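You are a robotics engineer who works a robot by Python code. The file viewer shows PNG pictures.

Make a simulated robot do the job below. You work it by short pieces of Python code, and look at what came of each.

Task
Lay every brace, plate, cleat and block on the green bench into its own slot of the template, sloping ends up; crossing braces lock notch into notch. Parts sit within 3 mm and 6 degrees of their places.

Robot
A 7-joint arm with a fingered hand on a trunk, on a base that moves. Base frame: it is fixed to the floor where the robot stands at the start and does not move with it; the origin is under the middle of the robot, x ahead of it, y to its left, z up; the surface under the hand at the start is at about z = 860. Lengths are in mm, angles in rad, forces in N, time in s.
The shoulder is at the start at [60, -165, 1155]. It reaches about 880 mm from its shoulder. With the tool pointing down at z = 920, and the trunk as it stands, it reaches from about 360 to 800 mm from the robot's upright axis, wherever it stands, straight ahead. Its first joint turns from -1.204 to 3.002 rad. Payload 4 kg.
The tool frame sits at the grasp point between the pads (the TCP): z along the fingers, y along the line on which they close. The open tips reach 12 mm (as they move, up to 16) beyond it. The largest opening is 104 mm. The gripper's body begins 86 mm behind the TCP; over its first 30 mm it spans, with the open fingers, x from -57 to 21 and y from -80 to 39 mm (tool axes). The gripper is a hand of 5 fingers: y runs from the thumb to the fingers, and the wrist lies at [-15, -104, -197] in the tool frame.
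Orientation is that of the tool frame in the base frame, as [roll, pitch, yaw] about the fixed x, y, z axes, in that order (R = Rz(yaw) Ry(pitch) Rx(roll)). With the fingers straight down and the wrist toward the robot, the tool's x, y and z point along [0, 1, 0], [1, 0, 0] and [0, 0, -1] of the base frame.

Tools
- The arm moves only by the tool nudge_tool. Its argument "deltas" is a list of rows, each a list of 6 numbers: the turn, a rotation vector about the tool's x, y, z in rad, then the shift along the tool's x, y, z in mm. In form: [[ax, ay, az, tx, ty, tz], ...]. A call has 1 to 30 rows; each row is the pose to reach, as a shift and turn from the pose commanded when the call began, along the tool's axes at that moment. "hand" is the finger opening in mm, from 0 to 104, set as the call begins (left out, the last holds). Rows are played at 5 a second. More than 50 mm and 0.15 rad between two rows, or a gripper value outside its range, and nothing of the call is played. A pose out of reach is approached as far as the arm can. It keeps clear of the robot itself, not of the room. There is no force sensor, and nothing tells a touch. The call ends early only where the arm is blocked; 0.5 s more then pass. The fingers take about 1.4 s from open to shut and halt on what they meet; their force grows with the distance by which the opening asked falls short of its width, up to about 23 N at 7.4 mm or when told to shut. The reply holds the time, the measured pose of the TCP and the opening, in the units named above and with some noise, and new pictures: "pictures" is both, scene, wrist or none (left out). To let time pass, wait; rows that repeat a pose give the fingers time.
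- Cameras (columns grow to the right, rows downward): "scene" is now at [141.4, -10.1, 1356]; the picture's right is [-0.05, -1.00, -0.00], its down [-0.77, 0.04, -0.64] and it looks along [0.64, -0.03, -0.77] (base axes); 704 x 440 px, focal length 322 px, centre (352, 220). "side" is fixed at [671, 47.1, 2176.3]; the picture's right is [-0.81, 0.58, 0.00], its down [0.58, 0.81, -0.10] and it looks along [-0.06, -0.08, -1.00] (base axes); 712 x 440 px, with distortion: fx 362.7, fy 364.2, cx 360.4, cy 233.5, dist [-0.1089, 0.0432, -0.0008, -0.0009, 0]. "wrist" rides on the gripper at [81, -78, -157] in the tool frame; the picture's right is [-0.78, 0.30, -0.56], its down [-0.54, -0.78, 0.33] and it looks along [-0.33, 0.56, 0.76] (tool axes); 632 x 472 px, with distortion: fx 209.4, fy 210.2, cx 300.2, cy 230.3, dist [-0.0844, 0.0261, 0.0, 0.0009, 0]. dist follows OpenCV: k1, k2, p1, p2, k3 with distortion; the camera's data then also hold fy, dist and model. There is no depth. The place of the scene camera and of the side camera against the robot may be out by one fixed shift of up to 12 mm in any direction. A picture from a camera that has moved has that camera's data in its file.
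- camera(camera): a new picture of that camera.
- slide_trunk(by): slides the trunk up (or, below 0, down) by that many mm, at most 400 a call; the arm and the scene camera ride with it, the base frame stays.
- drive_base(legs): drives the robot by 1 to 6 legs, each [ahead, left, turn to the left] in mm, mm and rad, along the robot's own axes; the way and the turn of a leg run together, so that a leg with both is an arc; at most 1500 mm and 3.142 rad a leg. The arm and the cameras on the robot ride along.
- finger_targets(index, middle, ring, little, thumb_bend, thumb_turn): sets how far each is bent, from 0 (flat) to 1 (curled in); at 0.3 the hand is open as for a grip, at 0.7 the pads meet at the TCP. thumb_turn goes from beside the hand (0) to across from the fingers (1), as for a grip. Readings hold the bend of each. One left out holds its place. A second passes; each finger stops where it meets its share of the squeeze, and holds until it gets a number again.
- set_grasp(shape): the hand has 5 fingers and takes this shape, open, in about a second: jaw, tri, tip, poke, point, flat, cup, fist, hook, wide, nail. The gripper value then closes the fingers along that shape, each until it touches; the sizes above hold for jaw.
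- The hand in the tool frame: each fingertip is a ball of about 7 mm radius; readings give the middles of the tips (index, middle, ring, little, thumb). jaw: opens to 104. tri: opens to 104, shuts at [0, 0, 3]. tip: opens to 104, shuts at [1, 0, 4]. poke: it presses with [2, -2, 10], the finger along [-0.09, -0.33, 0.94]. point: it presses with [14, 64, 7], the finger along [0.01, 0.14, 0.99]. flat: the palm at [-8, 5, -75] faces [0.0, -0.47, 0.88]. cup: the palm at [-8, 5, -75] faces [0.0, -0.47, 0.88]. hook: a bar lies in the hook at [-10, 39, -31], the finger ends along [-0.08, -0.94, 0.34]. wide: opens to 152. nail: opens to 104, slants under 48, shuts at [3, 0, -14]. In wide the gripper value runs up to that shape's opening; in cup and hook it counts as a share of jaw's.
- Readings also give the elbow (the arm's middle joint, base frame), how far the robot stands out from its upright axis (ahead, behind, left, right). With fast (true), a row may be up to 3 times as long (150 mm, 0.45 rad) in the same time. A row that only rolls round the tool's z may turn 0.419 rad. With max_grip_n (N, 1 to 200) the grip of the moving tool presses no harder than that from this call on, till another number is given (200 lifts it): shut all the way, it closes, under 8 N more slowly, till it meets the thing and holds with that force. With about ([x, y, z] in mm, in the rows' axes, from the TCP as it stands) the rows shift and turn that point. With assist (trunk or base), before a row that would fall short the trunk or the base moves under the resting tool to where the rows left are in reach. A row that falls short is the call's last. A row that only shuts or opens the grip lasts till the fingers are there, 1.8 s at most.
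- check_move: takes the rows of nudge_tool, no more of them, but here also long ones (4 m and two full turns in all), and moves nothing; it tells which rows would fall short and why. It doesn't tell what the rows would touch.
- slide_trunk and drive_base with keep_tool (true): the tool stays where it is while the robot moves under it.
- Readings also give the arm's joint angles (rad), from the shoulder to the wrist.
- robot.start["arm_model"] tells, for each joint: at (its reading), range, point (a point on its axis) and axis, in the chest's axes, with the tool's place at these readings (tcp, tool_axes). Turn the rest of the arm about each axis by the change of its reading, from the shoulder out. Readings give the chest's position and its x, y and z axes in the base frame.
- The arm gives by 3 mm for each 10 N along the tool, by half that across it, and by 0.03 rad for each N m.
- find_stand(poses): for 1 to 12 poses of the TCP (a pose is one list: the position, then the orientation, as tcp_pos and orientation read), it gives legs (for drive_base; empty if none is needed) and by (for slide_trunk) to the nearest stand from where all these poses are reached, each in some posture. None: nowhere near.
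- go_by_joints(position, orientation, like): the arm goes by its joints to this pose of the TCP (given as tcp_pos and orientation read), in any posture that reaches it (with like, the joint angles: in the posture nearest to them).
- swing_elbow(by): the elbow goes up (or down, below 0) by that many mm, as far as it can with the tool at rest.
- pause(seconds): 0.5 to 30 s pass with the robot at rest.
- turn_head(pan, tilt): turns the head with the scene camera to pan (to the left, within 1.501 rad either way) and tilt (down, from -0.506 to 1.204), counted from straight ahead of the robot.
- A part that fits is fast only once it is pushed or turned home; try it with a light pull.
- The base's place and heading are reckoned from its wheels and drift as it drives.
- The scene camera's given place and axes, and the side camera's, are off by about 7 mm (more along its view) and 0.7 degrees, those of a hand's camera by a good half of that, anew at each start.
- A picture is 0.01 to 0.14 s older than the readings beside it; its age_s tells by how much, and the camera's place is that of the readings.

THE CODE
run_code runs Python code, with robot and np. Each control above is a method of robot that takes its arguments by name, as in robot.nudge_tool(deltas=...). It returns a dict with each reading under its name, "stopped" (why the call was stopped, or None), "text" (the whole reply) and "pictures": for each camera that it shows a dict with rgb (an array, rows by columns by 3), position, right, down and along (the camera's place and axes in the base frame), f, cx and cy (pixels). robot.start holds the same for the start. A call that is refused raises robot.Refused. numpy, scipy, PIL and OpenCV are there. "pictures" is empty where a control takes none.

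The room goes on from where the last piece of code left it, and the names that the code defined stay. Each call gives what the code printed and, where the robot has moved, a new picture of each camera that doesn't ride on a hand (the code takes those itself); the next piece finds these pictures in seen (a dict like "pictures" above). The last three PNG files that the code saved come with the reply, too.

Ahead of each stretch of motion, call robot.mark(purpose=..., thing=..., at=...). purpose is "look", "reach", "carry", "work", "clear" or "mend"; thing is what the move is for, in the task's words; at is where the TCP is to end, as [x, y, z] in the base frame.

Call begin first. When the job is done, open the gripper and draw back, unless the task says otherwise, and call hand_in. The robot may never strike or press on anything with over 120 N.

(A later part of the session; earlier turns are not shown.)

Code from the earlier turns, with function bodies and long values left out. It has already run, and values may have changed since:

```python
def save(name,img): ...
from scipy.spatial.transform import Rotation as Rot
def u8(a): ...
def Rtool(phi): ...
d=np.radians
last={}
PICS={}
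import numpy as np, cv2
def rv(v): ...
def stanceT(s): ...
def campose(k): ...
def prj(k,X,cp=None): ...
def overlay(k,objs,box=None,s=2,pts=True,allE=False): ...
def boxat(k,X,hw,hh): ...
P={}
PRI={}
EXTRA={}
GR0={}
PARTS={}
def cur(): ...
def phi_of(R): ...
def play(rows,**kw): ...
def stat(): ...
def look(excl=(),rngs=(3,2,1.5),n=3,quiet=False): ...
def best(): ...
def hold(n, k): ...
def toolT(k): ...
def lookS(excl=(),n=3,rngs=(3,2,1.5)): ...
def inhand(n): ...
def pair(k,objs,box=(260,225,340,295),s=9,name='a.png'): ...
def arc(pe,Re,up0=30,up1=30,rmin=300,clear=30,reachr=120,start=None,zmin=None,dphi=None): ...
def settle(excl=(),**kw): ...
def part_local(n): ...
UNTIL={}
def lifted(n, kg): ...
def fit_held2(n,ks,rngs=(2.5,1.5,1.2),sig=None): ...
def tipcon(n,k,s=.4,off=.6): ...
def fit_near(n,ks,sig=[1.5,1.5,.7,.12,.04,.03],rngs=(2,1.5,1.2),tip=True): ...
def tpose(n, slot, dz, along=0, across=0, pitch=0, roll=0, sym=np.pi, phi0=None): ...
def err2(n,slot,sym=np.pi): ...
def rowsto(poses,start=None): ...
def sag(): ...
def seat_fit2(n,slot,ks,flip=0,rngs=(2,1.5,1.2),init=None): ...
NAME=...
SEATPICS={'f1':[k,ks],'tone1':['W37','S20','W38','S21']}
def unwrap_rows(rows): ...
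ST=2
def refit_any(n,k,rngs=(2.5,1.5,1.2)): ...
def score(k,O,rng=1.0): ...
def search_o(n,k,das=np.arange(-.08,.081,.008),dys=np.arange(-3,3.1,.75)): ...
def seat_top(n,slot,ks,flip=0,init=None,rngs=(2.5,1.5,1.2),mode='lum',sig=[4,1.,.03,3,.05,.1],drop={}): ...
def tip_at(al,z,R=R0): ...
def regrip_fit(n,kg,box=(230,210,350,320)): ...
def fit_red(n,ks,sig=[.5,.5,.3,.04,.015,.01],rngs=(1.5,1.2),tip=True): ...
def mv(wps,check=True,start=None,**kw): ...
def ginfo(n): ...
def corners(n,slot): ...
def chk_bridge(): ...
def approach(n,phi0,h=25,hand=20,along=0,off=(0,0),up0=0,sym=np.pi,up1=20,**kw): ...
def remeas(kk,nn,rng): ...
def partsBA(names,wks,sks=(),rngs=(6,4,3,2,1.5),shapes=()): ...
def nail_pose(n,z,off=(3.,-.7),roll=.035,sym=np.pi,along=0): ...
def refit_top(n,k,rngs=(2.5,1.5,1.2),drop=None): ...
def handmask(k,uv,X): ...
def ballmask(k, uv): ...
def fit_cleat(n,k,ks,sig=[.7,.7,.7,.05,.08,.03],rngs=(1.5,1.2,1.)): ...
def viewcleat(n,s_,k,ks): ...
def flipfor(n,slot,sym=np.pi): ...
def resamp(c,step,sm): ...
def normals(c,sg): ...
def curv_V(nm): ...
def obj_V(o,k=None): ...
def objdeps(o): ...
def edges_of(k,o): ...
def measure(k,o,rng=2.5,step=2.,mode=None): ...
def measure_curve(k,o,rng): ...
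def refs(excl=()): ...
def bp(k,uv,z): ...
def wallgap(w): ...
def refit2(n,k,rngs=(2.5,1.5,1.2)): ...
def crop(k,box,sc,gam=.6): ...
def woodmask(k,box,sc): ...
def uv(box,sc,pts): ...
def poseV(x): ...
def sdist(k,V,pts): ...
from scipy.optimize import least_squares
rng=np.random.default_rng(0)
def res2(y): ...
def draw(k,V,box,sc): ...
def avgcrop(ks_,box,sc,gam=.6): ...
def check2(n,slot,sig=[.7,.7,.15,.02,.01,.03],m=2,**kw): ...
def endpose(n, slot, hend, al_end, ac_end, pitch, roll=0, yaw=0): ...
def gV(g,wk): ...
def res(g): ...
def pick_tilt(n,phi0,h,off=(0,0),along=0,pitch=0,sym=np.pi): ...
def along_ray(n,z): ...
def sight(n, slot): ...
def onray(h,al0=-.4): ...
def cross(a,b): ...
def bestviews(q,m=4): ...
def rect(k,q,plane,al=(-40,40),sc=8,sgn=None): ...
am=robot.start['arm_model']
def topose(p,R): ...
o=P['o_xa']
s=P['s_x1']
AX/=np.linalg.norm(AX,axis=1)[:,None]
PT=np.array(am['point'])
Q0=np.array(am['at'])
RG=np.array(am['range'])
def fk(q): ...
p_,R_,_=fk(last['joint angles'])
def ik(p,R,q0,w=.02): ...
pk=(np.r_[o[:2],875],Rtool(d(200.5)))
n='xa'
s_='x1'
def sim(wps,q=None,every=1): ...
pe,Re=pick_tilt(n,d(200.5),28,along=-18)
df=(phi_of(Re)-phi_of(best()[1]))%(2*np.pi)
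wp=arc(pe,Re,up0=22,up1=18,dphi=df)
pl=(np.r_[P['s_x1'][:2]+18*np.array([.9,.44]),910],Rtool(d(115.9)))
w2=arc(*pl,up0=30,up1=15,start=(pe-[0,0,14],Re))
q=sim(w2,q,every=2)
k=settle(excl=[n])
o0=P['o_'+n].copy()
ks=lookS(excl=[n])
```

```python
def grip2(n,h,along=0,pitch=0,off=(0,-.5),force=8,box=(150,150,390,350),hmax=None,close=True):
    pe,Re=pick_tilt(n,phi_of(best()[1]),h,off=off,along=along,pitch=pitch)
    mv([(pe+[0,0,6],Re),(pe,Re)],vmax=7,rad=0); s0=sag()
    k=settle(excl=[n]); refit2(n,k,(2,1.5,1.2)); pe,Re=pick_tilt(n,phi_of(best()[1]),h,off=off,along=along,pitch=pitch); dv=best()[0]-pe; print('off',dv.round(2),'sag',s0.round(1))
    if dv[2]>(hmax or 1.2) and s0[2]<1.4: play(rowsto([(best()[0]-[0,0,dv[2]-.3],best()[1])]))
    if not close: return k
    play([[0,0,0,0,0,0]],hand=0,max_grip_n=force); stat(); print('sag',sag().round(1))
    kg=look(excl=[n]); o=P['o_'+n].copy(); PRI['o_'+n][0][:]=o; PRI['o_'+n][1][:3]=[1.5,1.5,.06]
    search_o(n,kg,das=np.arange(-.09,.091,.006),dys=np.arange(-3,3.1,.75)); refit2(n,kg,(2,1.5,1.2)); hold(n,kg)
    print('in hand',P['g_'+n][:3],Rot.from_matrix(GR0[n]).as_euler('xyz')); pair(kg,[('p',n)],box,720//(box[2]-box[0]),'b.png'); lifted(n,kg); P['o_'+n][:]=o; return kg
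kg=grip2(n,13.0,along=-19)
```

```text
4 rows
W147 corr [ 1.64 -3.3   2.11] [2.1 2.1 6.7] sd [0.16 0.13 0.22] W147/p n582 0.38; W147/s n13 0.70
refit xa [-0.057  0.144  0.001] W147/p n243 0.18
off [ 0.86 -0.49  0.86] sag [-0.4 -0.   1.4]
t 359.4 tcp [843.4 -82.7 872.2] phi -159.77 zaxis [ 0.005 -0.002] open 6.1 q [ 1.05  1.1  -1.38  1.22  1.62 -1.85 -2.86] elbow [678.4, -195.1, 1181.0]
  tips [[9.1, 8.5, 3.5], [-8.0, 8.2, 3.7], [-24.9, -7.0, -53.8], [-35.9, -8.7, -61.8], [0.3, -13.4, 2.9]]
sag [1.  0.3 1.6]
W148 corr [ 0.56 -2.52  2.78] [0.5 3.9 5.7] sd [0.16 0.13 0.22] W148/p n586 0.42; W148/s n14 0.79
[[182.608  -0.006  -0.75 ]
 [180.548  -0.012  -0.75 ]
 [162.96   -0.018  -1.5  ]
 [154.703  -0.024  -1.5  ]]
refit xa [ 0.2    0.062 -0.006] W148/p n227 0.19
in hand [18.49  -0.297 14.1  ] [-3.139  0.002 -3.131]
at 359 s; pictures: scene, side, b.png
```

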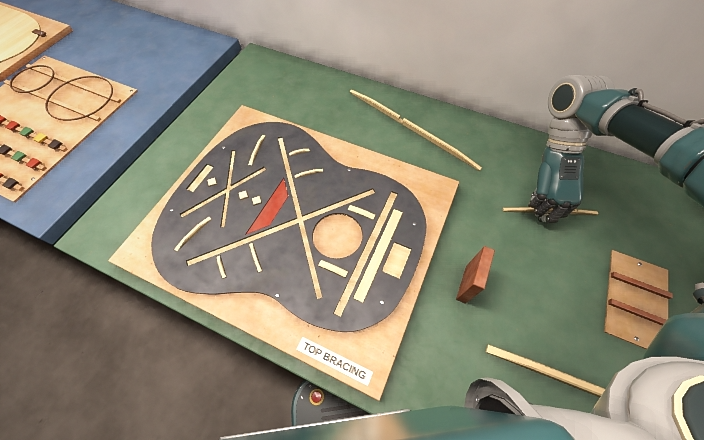

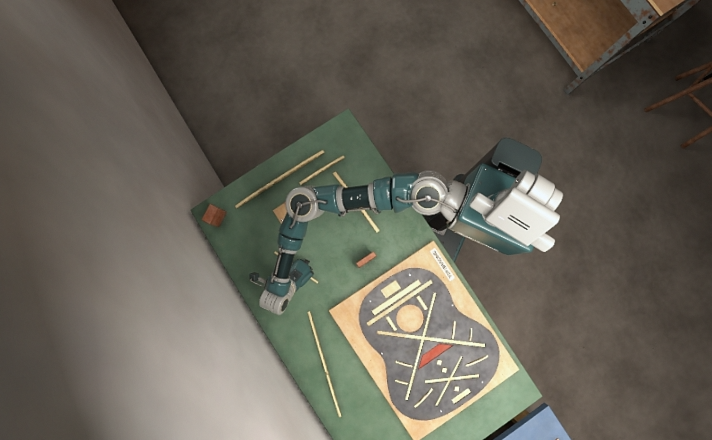

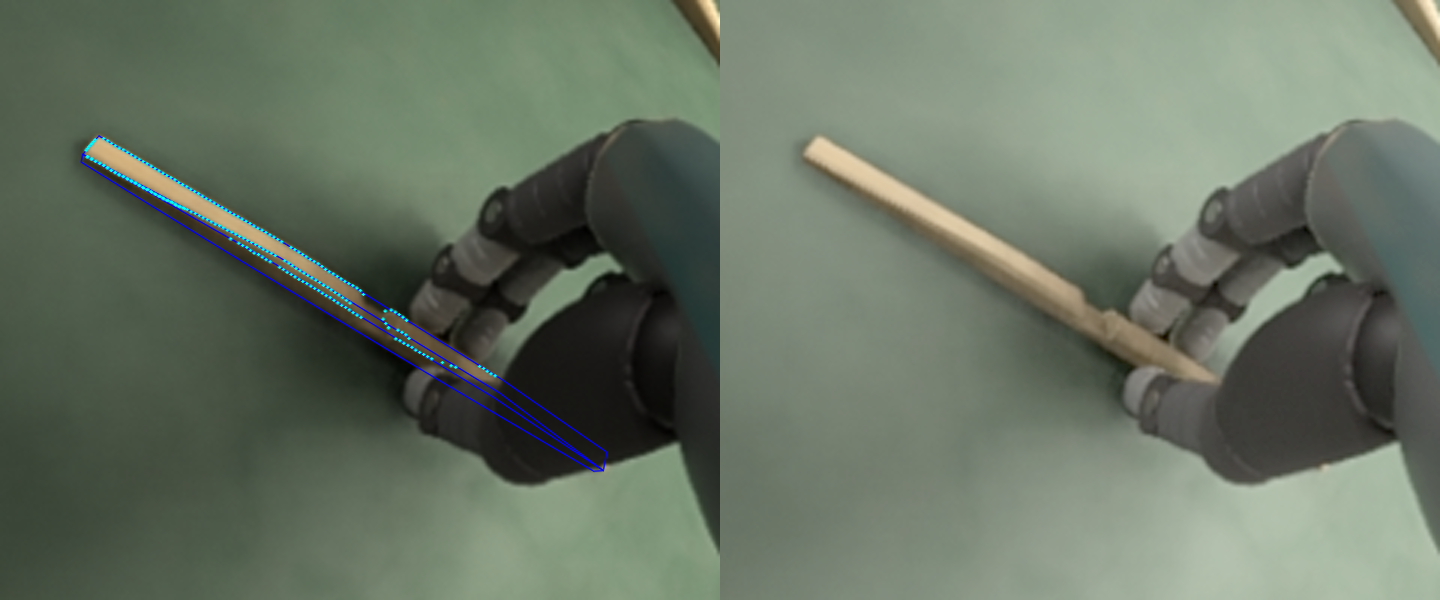

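```python
def lift2(n,s_,zs=(4,11,20,31),box=(150,150,390,350),srch=True):
    robot.mark(purpose='carry',thing=NAME[n],at=[*P['s_'+s_][:2],895])
    p,R=best(); play(rowsto([(p+[0,0,z],R) for z in zs])); stat()
    k=settle(); ks=lookS(); return k,ks
def fitlong(n,k,ks,srch=True,sig=[1.5,1.5,1,.08,.06,.05],box=(150,150,390,350),rngs=(2,1.5,1.2),low=False):
    if srch:
        # slide and pivot about the grip point
        g0=P['g_'+n].copy(); Rg,tg=inhand(n); piv=tg-Rg[:,0]*(tg@Rg[:,0]); res=[]
        for da in np.arange(-.06,.061,.01):
            for dp in np.arange(-.06,.061,.015):
                for dy in (-1,0,1):
                    Q=rv(np.array([0,dp,da])); P['g_'+n][:3]=piv+Q@(tg-piv)+[0,dy,0]; P['g_'+n][3:]=Rot.from_matrix(Q@rv(g0[3:])).as_rotvec()
                    res.append((score(k,('g',n))+2*score(ks,('g',n)),da,dp,dy,P['g_'+n].copy()))
        res.sort(key=lambda a:-a[0]); print(np.round([r[:4] for r in res[:4]],3)); P['g_'+n][:]=res[0][4]
    if low: fit_near(n,[k,ks],sig=sig,rngs=rngs)
    else:
        tipcon(n,k,s=.7); fit_held2(n,[k,ks],rngs=rngs,sig=sig); EXTRA.pop(('tipcon',n))
    pair(k,[('g',n)],box,720//(box[2]-box[0]))
    U=np.array(prj(ks,obj_V(('g',n),ks))).reshape(-1,2); b=[int(max(0,U[:,0].min()-10)),int(max(0,U[:,1].min()-10)),int(min(704,U[:,0].max()+10)),int(min(440,U[:,1].max()+10))]
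    pair(ks,[('g',n)],b,max(2,min(800//(b[2]-b[0]),900//(b[3]-b[1]))),'c.png')
k,ks=lift2(n,s_); fitlong(n,k,ks)
```

```text
t 360.7 tcp [842.3 -83.6 901.4] phi -159.59 zaxis [ 0.002 -0.003] open 0.7 q [ 1.13  1.14 -1.42  1.28  1.65 -1.9  -2.83] elbow [678.8, -202.2, 1193.8]
  tips [[8.7, 7.2, 4.2], [-9.3, 5.9, 4.3], [-24.6, -7.2, -62.3], [-36.0, -7.0, -68.8], [-0.8, -10.5, 2.8]]
W149 corr [-0.   -2.3   1.39] [3.9 0.9 6. ] sd [0.14 0.13 0.22] W149/p n696 0.38
[[278.43    0.06   -0.015   1.   ]
 [264.227   0.05    0.03    0.   ]
 [251.09    0.06    0.015   0.   ]
 [247.618   0.05    0.      1.   ]]
in hand [18.85  0.7  16.25] rot [82.  3. 83.] sd [0.14 0.2  0.14] [15.  3.  1.] W149/g n251 0.12; S101/g n151 0.34
at 361 s; pictures: scene, side, a.png, c.png
```

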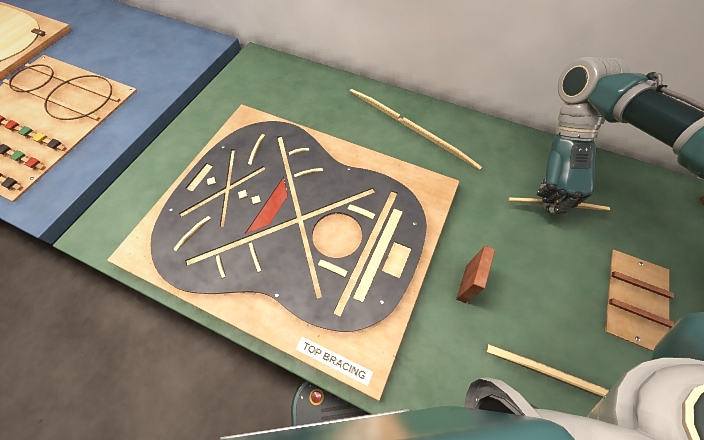

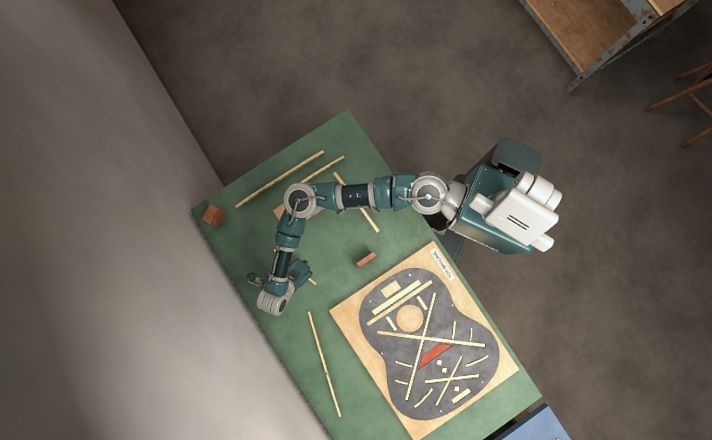

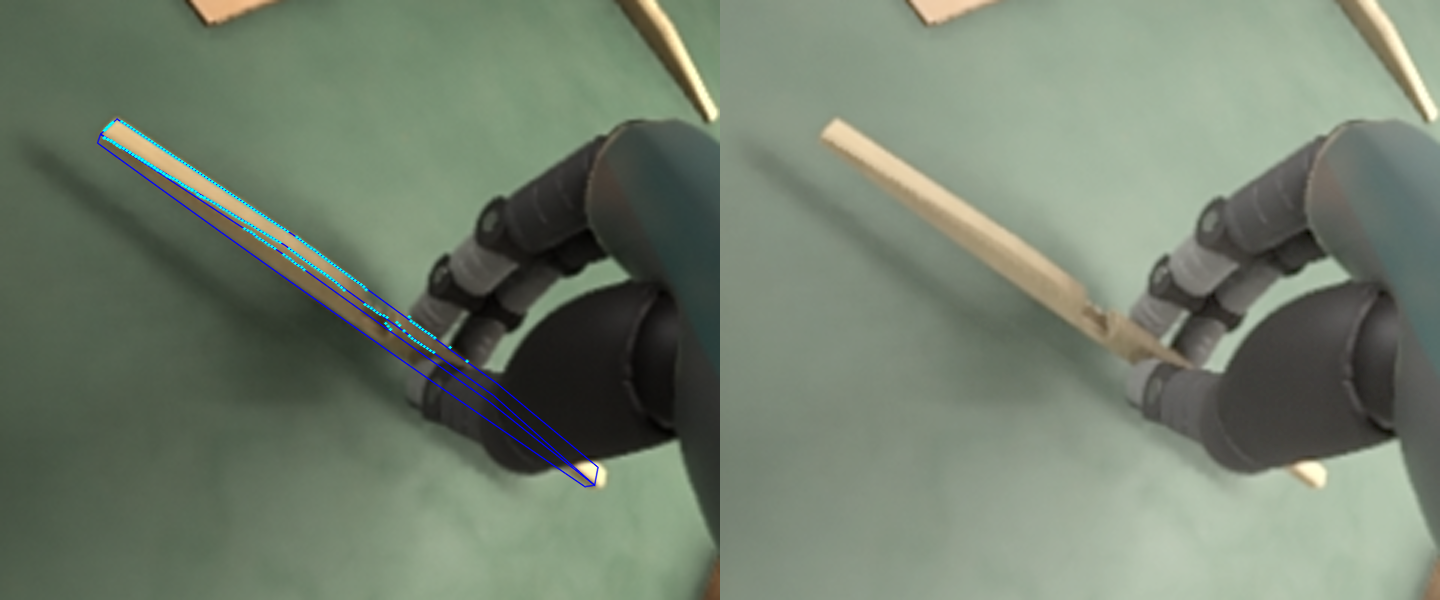

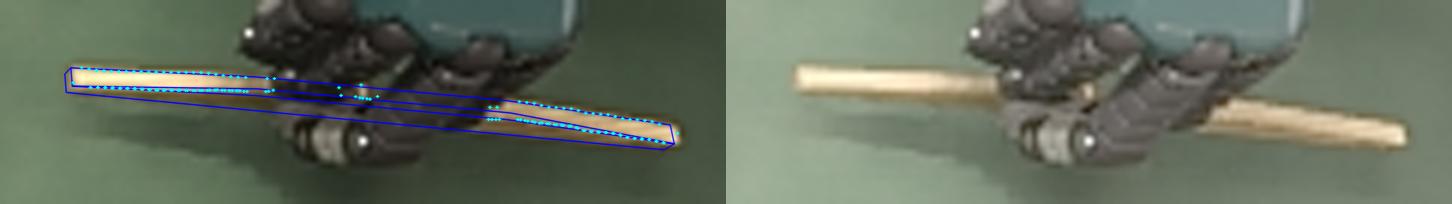

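```python
PIT=.04; ROL=0
along_ray(n,15.3)
pe,Re=tpose(n,s_,4+12+98*PIT,0,0,PIT,ROL,phi0=d(116)); print(pe,np.degrees(phi_of(Re)))
wp=arc(pe,Re,up0=0,up1=12,zmin=935); assert wallgap(wp).min()>30
mv(wp); stat()
k=settle(excl=[s_]); ks=lookS(excl=[s_]); fitlong(n,k,ks,srch=False,rngs=(2.5,1.5,1.2),low=True); e=err2(n,s_)
```

```text
[653.537 551.409 915.627] 120.91142988424879
24 rows
t 366.5 tcp [652.2 553.7 910.8] phi 121.18 zaxis [0.001 0.085] open 0.7 q [ 1.17  0.08 -1.4   1.08  1.61 -0.92 -0.79] elbow [672.1, 136.3, 1131.9]
  tips [[8.7, 7.2, 4.2], [-8.9, 4.7, 3.8], [-25.8, -4.3, -66.5], [-36.4, -5.6, -71.1], [-0.8, -10.5, 2.8]]
W150 corr [-1.92 -4.48 -0.02] [-1.  -0.3  1.3] sd [0.04 0.05 0.05] W150/s n663 0.14
in hand [18.34  0.38 13.72] rot [-30.  -5.  71.] sd [0.2  0.28 0.45] [12. 10.  5.] W150/g n282 0.21; S102/g n167 0.53
ERR along 0.36 across -0.43 (ends +-2.11/-1.25) h 17.02 (ends 13.04/21.01) yaw -17.2 pitch 41 roll -106
at 367 s; pictures: scene, side, a.png, c.png
```

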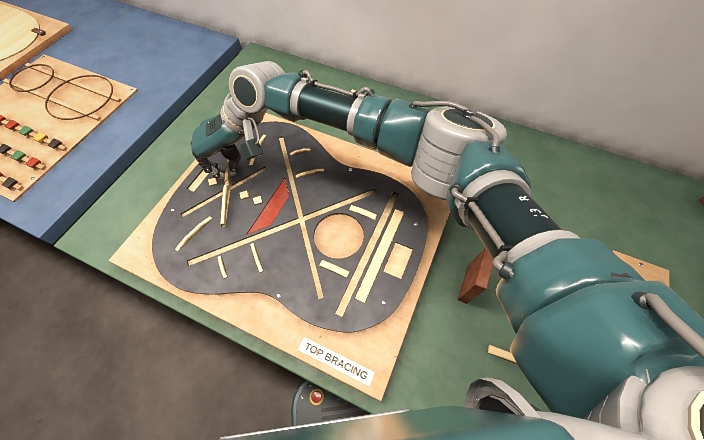

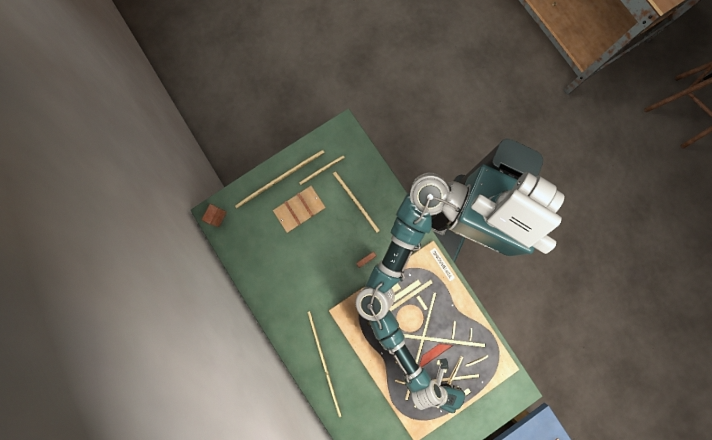

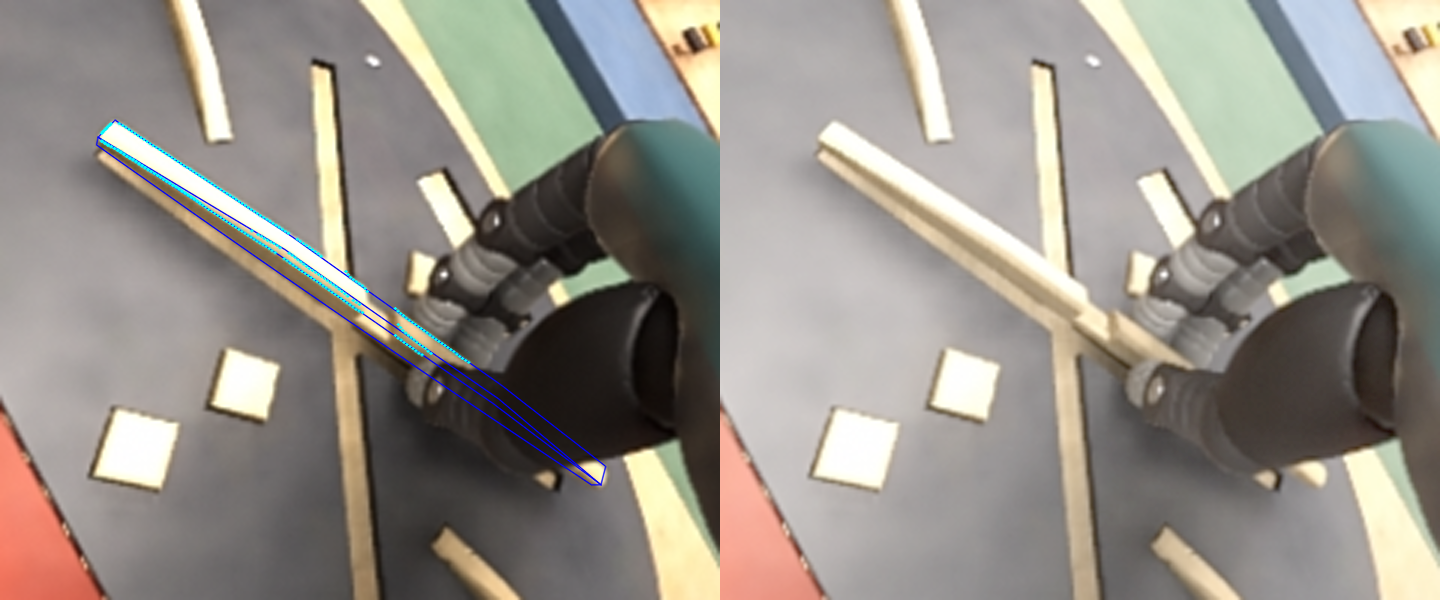

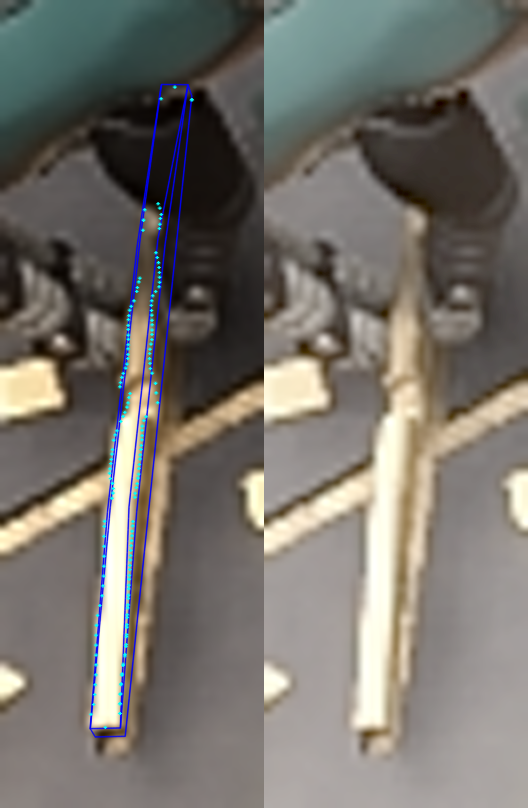

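```python
def rectg(k,n,al,sc=10,hw=14):
    # plane through the held part's top, as seen in picture k
    Rg,tg=inhand(n); Rt,pt=toolT(k if k[0]=='W' else PICS[k]['wk']); h=P['h_'+PARTS[n][1]]; sx=np.sign(Rg[0,0])
    a=np.arange(al[0],al[1],1/sc); b=np.arange(hw*.6,-hw*1.2,-1/sc); sy=np.sign(Rg[1,1])
    Lc=np.stack(np.broadcast_arrays(sx*a[None,:],sy*b[:,None],h[2]),-1); X=(Lc@Rg.T+tg)@Rt.T+pt
    U=np.array(prj(k,X.reshape(-1,3))).reshape(*X.shape[:2],2).astype(np.float32)
    im=u8(255*(np.clip(cv2.remap(PICS[k]['rgb'].astype(np.float32),U[...,0],U[...,1],cv2.INTER_CUBIC),0,255)/255.)**.8).copy()
    cam=Rg.T@(Rt.T@(campose(k)[1]-pt)-tg); V=part_local(n); V=V[V[:,0]*sx>0]; V=V[np.isclose(np.abs(V[:,0]),np.abs(V[:,0]).min())|(V[:,2]==0)]
    for v in V:
        q=cam+(v-cam)*(h[2]-cam[2])/(v[2]-cam[2]); r=int((b[0]-q[1]*sy)*sc)
        for c in range(0,im.shape[1],100): cv2.line(im,(c,r),(c+20,r),(0,0,255) if v[2]>0 else (255,0,0),1)
    return im
save('a.png',np.vstack([rectg(q,n,(-10,110)) for q in ('W148','W149','W150')]))
pair('W150',[('g',n)],(325,290,365,325),18,'b.png')
```

```text
at 367 s; pictures: a.png, b.png
```

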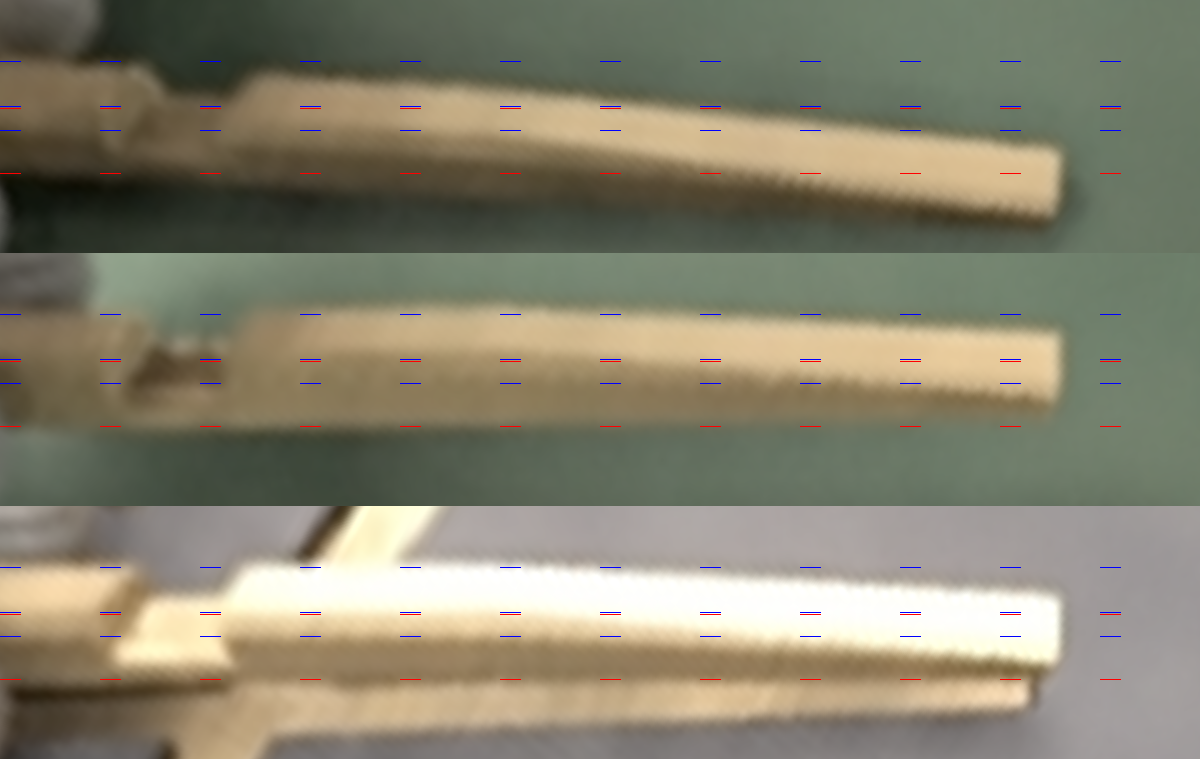

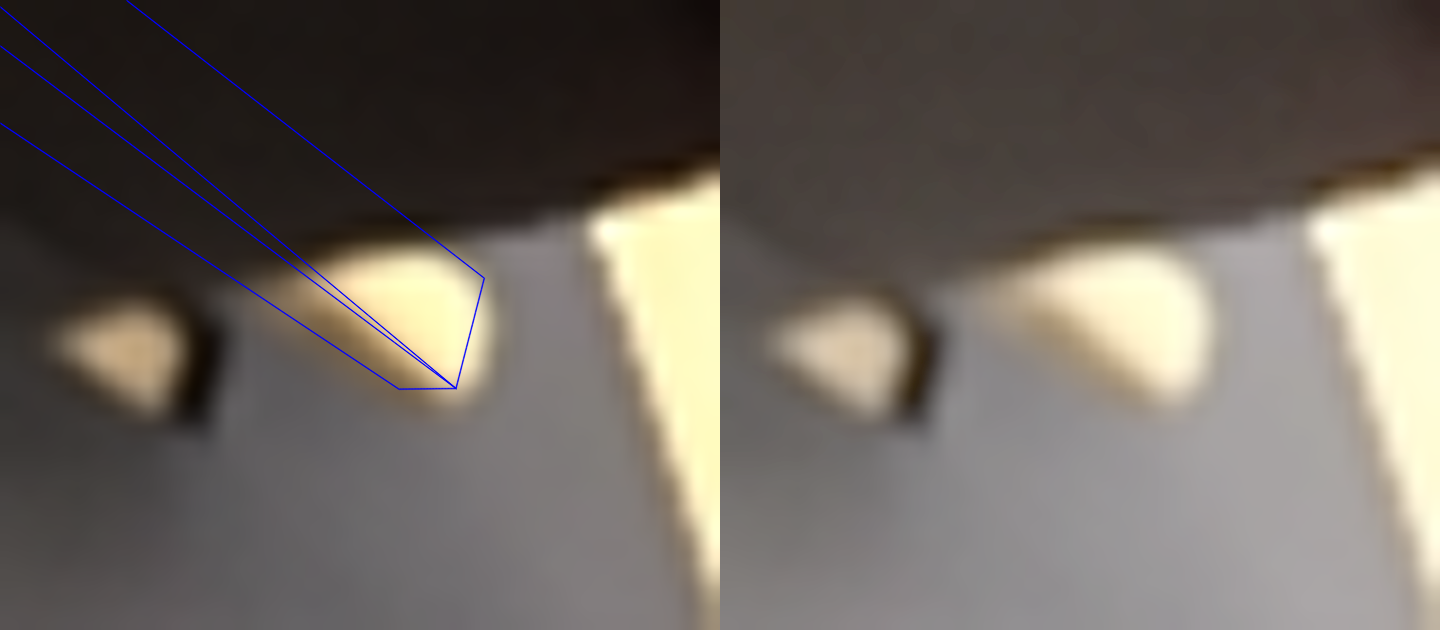

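```python
def set_roll(n,r):
    Rg,tg=inhand(n); F=np.diag([1,-1,-1]) if Rg[0,0]>0 else np.diag([-1,1,-1]); e=Rot.from_matrix(Rg@F).as_rotvec(); dr=r-e[0]; ax=Rg[:,0]*np.sign(Rg[0,0])
    H=P['h_'+PARTS[n][1]][2]; piv=tg+Rg[:,2]*H*.85; Q=rv(ax*dr); P['g_'+n][:3]=piv+Q@(tg-piv); P['g_'+n][3:]=Rot.from_matrix(Q@rv(P['g_'+n][3:])).as_rotvec()
set_roll(n,.045)
def farend(n,k,uv_,s=.35):
    # the -y top corner of the far end, seen in a hand picture
    def fn():
        Rg,tg=inhand(n); V=part_local(n); Vt=V@Rg.T+tg; i=[j for j in (1,5,9,13) if (Rg@V[j])[0]<0 and (V[j][1]*Rg[1,1])<0][0]
        Rt,pt=toolT(k); return (np.ravel(prj(k,Rt@Vt[i]+pt))-uv_)/s
    EXTRA[('far',n)]=(['g_'+n],fn)
farend(n,k,uv((325,290),18,[(462,403)])[0],.15)
kk=[k,look(excl=[s_])]; kss=[ks,lookS(excl=[s_])]
fit_near(n,kk+kss,sig=[1,1,1,.008,.03,.03],rngs=(1.5,1.2)); EXTRA.pop(('far',n)); e=err2(n,s_)
pair(k,[('g',n)],(325,290,365,325),18,'b.png'); pair(k,[('g',n),('s',s_)],(175,180,225,220),14,'a.png'); pair(ks,[('g',n),('s',s_)],boxat(ks,obj_V(('g',n),k)[1] if obj_V(('g',n),k)[1][0]<600 else obj_V(('g',n),k)[9],12,12),24,'c.png')
```

```text
W151 corr [-1.94 -4.47 -0.02] [-1.5 -0.4  1.2] sd [0.03 0.05 0.05] W151/s n692 0.14
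in hand [18.16 -0.67 13.06] rot [28.  2. 72.] sd [0.13 0.14 0.22] [6. 4. 2.] W150/g n291 0.22; W151/g n296 0.21; S102/g n145 0.58; S103/g n145 0.58
ERR along 0.11 across -1.49 (ends +-3.10/-0.11) h 17.61 (ends 14.10/21.12) yaw -16.4 pitch 36 roll -47
at 367 s; pictures: b.png, a.png, c.png
```

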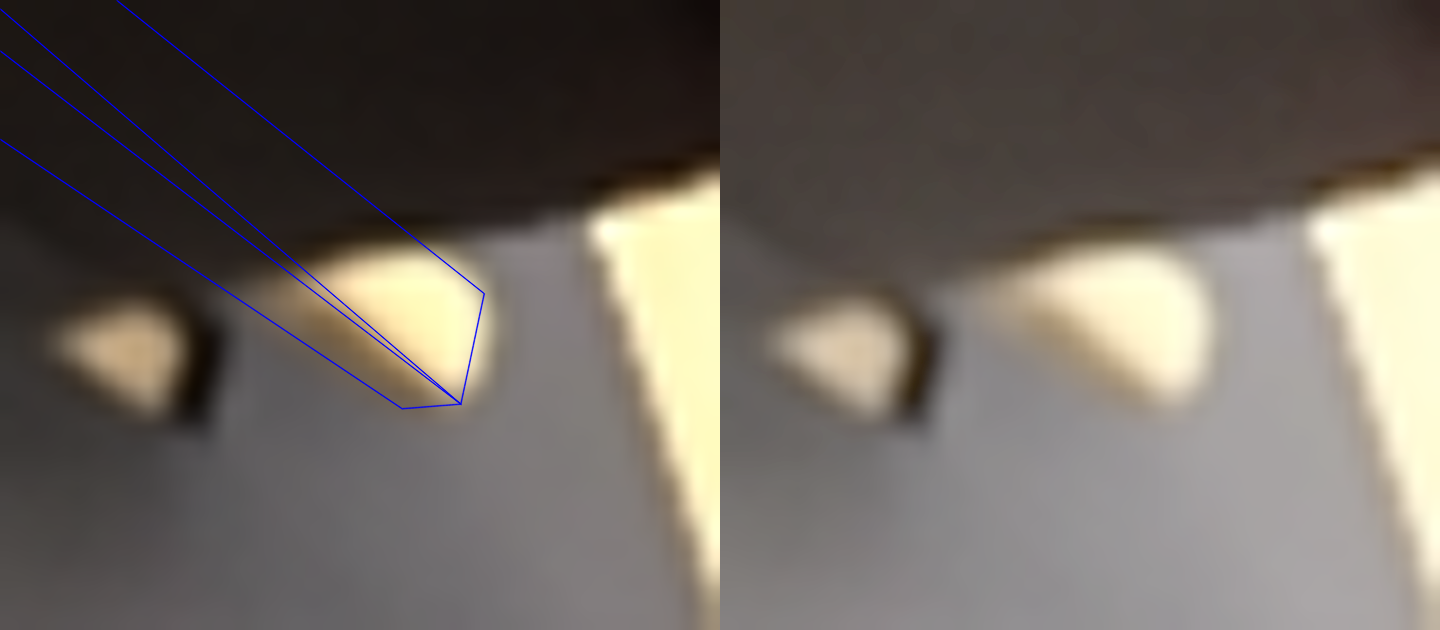

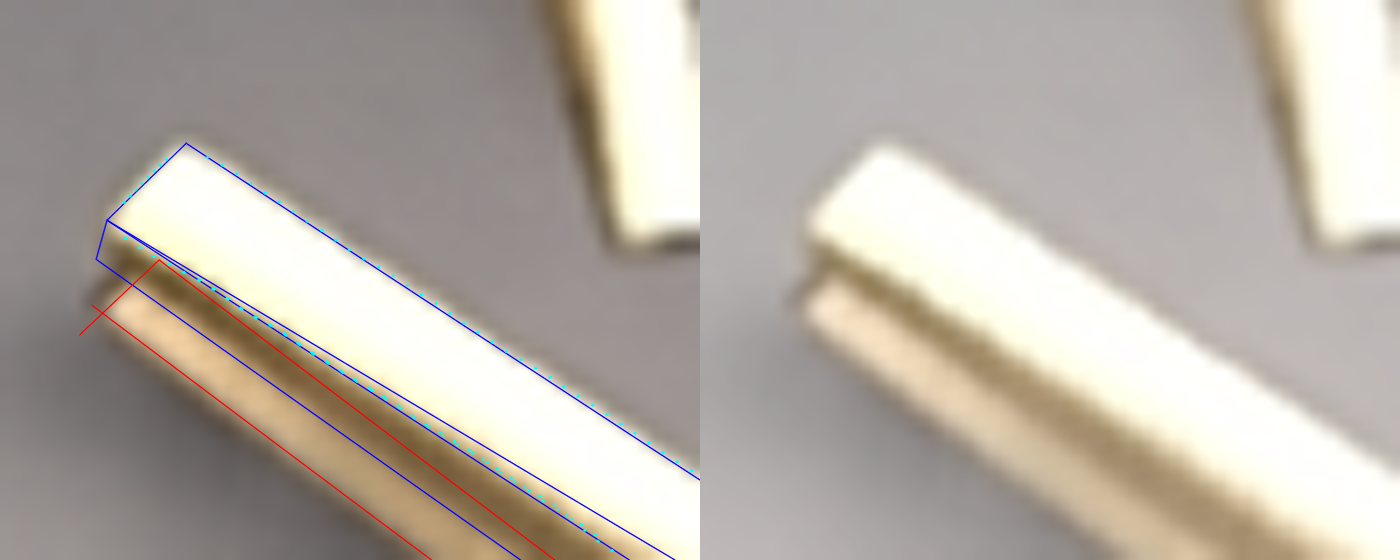

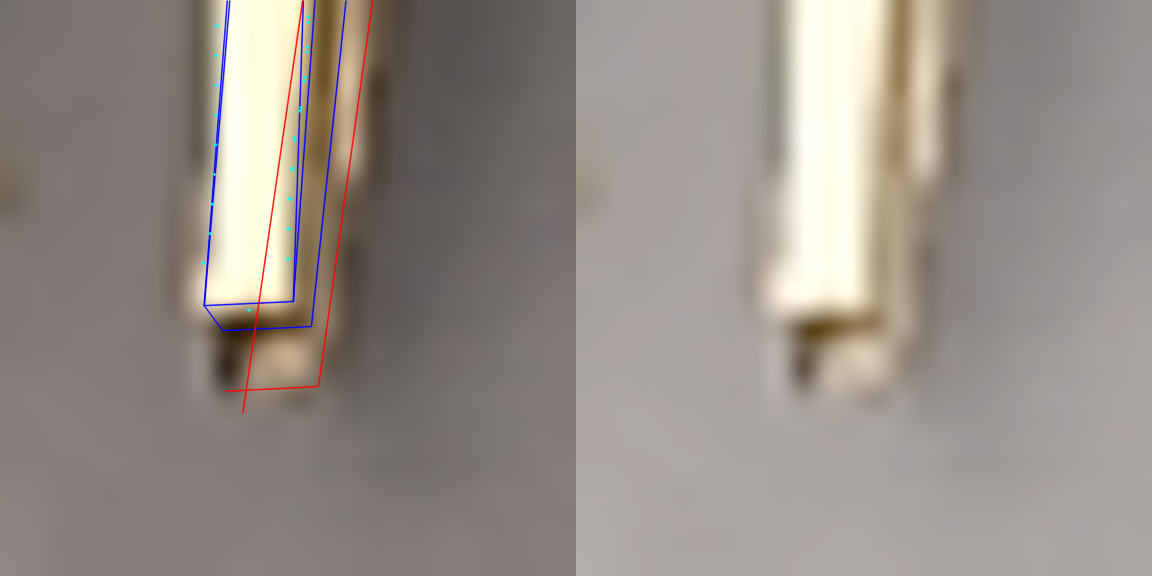

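```python
PIT=.035; ROL=0; g1=P['g_'+n].copy()
sl=sight(n,s_); print(sl)
def onray(h,al0=-.6,k_=1): return endpose(n,s_,h,al0+sl[0]*(4-h)*k_,sl[1]*(4-h)*k_,PIT,ROL)
p,R=best(); t2=onray(6.8); w=Rot.from_matrix(R.T@t2[1]).as_rotvec()
play(rowsto([(p+(t2[0]-p)*[a,a,b],R@rv(a*w)) for a,b in ((.5,.2),(.9,.55),(1,.85),(1,1))])); stat()
def check3(n,slot,sig=[.5,.5,.1,.004,.006,.02],box=(150,150,390,350),m=2):
    k=settle(excl=[slot]); kk=[k]+[look(excl=[slot]) for _ in range(m-1)]; ks=lookS(excl=[slot]); g=P['g_'+n].copy(); fit_near(n,kk,rngs=(1.5,1.2),sig=sig,tip=False); e=err2(n,slot)
    V=obj_V(('g',n),k); Rt,pt=toolT(k); xs=(V-pt)@Rt[:,0]; ne=V[np.argsort(-xs)[:4]].mean(0); fe=V[np.argsort(xs)[:4]].mean(0)
    pair(k,[('g',n),('s',slot)],box,720//(box[2]-box[0]))
    def two(q,X,hh,sc):
        b=boxat(q,X,hh,hh)
        if b[0]<0 or b[1]<0 or b[2]>PICS[q]['rgb'].shape[1] or b[3]>PICS[q]['rgb'].shape[0] or b[2]-b[0]!=2*hh or b[3]-b[1]!=2*hh: return np.zeros((4*hh*sc,2*hh*sc,3),np.uint8)
        return np.vstack([overlay(q,[('g',n),('s',slot)],b,sc),u8(255*(overlay(q,[],b,sc)/255.)**.7)])
    save('c.png',np.hstack([two(k,ne,15,12),two(k,fe,15,12),two(ks,ne,12,15),two(ks,fe,12,15)]))
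    print('dg',(P['g_'+n]-g).round(3),'sag',sag().round(1)); return k,ks,e
k,ks,e=check3(n,s_)
```

```text
[0.221 0.569]
t 368.2 tcp [653.1 555.4 904.7] phi 119.75 zaxis [0.018 0.049] open 2.6 q [ 1.18  0.06 -1.42  1.06  1.57 -0.92 -0.74] elbow [674.2, 141.4, 1133.3]
  tips [[8.1, 5.9, 2.9], [-8.9, 4.7, 3.8], [-25.8, -4.3, -66.5], [-36.4, -5.6, -71.1], [0.3, -12.0, 3.4]]
W152 corr [-1.94 -2.76 -0.22] [-0.8  0.9  1.3] sd [0.03 0.05 0.05] W152/s n697 0.14
W153 corr [-1.94 -2.77 -0.23] [-0.7  1.   1.3] sd [0.03 0.04 0.04] W153/s n727 0.14
in hand [18.53 -0.63 13.02] rot [24. 11. 82.] sd [0.13 0.08 0.1 ] [4. 5. 3.] W152/g n286 0.24; W153/g n295 0.21
ERR along -0.28 across -1.60 (ends +-0.14/--3.07) h 10.43 (ends 7.87/13.00) yaw 15.0 pitch 26 roll -11
dg [ 0.37   0.041 -0.03  -0.005  0.009  0.01 ] sag [-0.8  0.8  0.5]
at 369 s; pictures: scene, side, a.png, c.png
```

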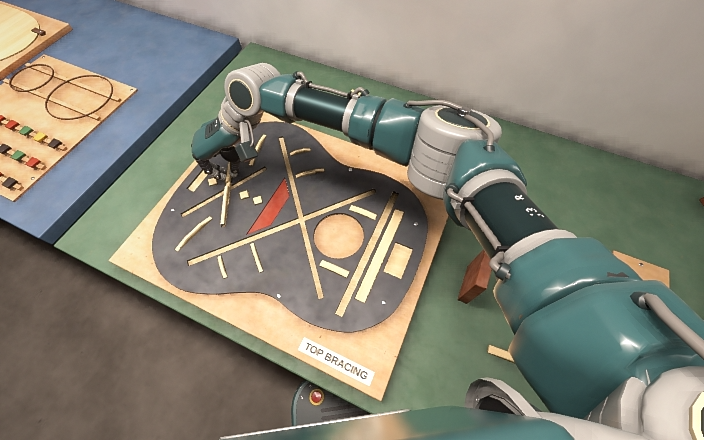

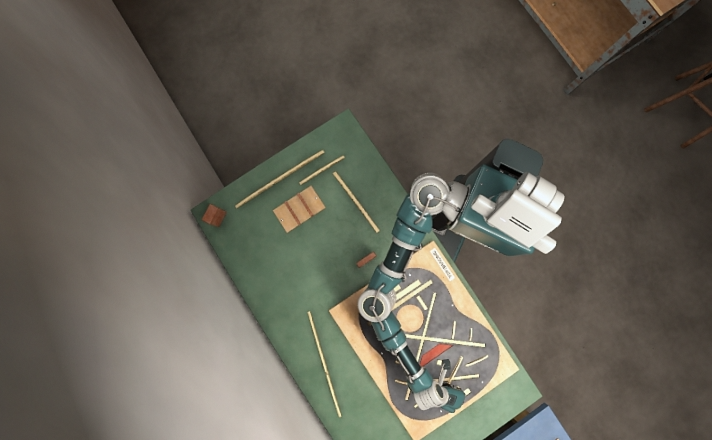

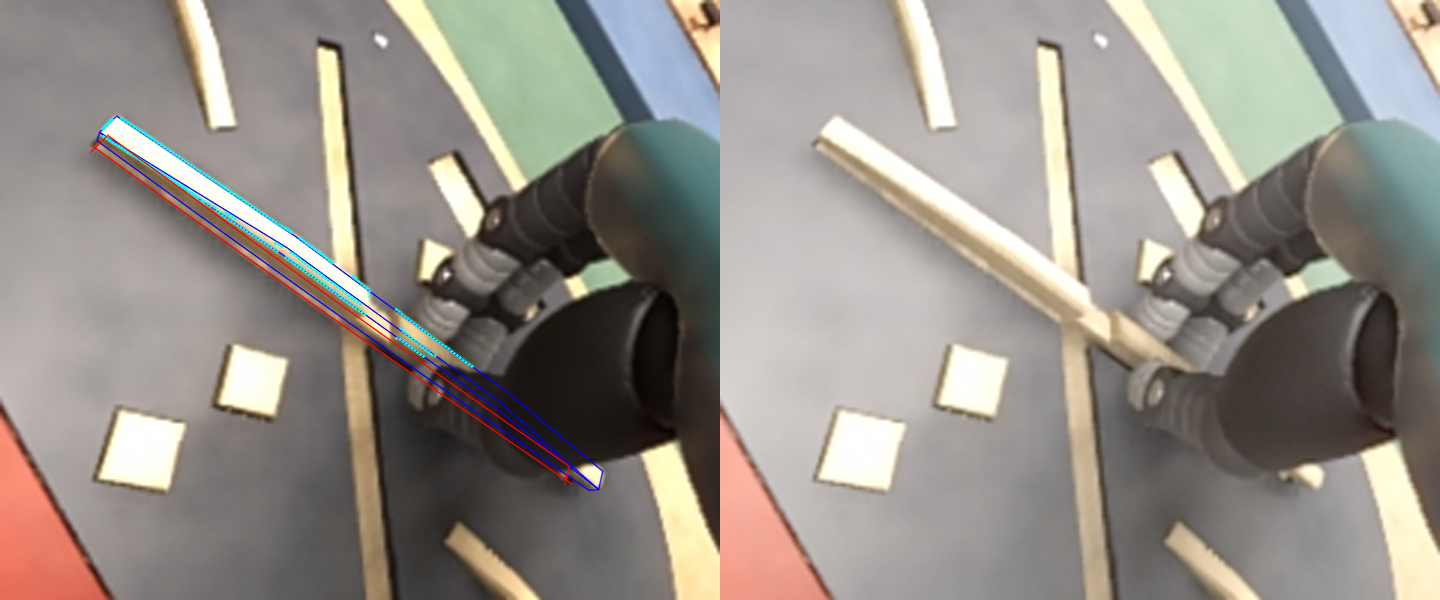

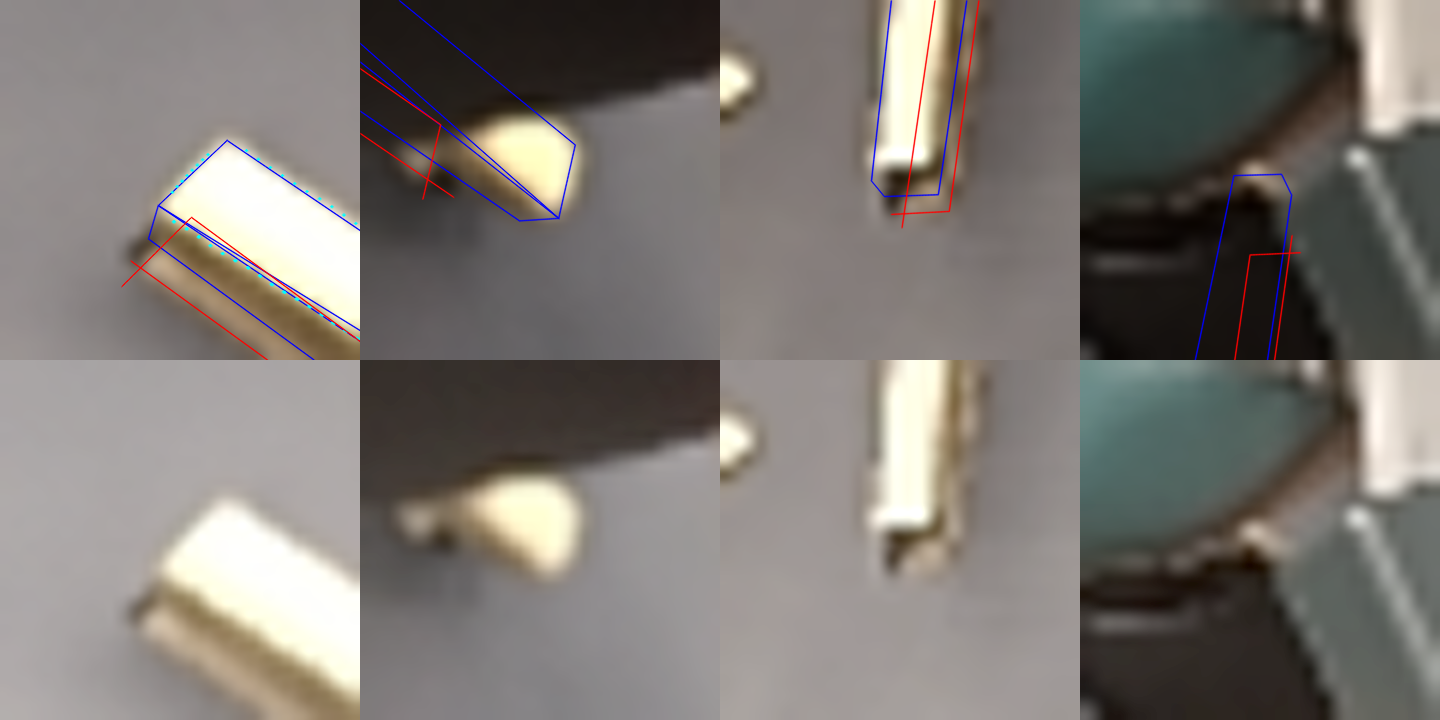

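```python
p,R=best(); t2=onray(5.2,-.5); w=Rot.from_matrix(R.T@t2[1]).as_rotvec()
play(rowsto([(p+(t2[0]-p)*[a,a,b],R@rv(a*w)) for a,b in ((.7,.3),(1,.75),(1,1))])); stat()
k,ks,e=check3(n,s_)
```

```text
t 369.6 tcp [653.2 557.2 903.1] phi 120.70 zaxis [0.033 0.042] open 2.4 q [ 1.18  0.05 -1.42  1.05  1.57 -0.93 -0.76] elbow [673.4, 145.2, 1136.3]
  tips [[8.1, 5.9, 2.9], [-8.9, 4.7, 3.8], [-25.8, -4.3, -66.5], [-36.4, -5.6, -71.1], [0.3, -12.0, 3.4]]
W154 corr [-0.89 -3.91 -0.73] [-1.6 -0.5  2.3] sd [0.03 0.04 0.04] W154/s n784 0.14
W155 corr [-0.89 -3.91 -0.73] [-1.6 -0.5  2.3] sd [0.03 0.04 0.04] W155/s n789 0.14
in hand [18.11 -0.79 13.03] rot [22. 13. 74.] sd [0.12 0.08 0.1 ] [4. 5. 3.] W154/g n284 0.20; W155/g n286 0.20
ERR along -1.09 across -0.38 (ends +-1.07/-0.31) h 8.77 (ends 5.29/12.25) yaw -7.0 pitch 36 roll 1
dg [-0.419 -0.157  0.004 -0.002  0.002 -0.008] sag [-0.5  0.9  0.4]
at 370 s; pictures: scene, side, a.png, c.png
```

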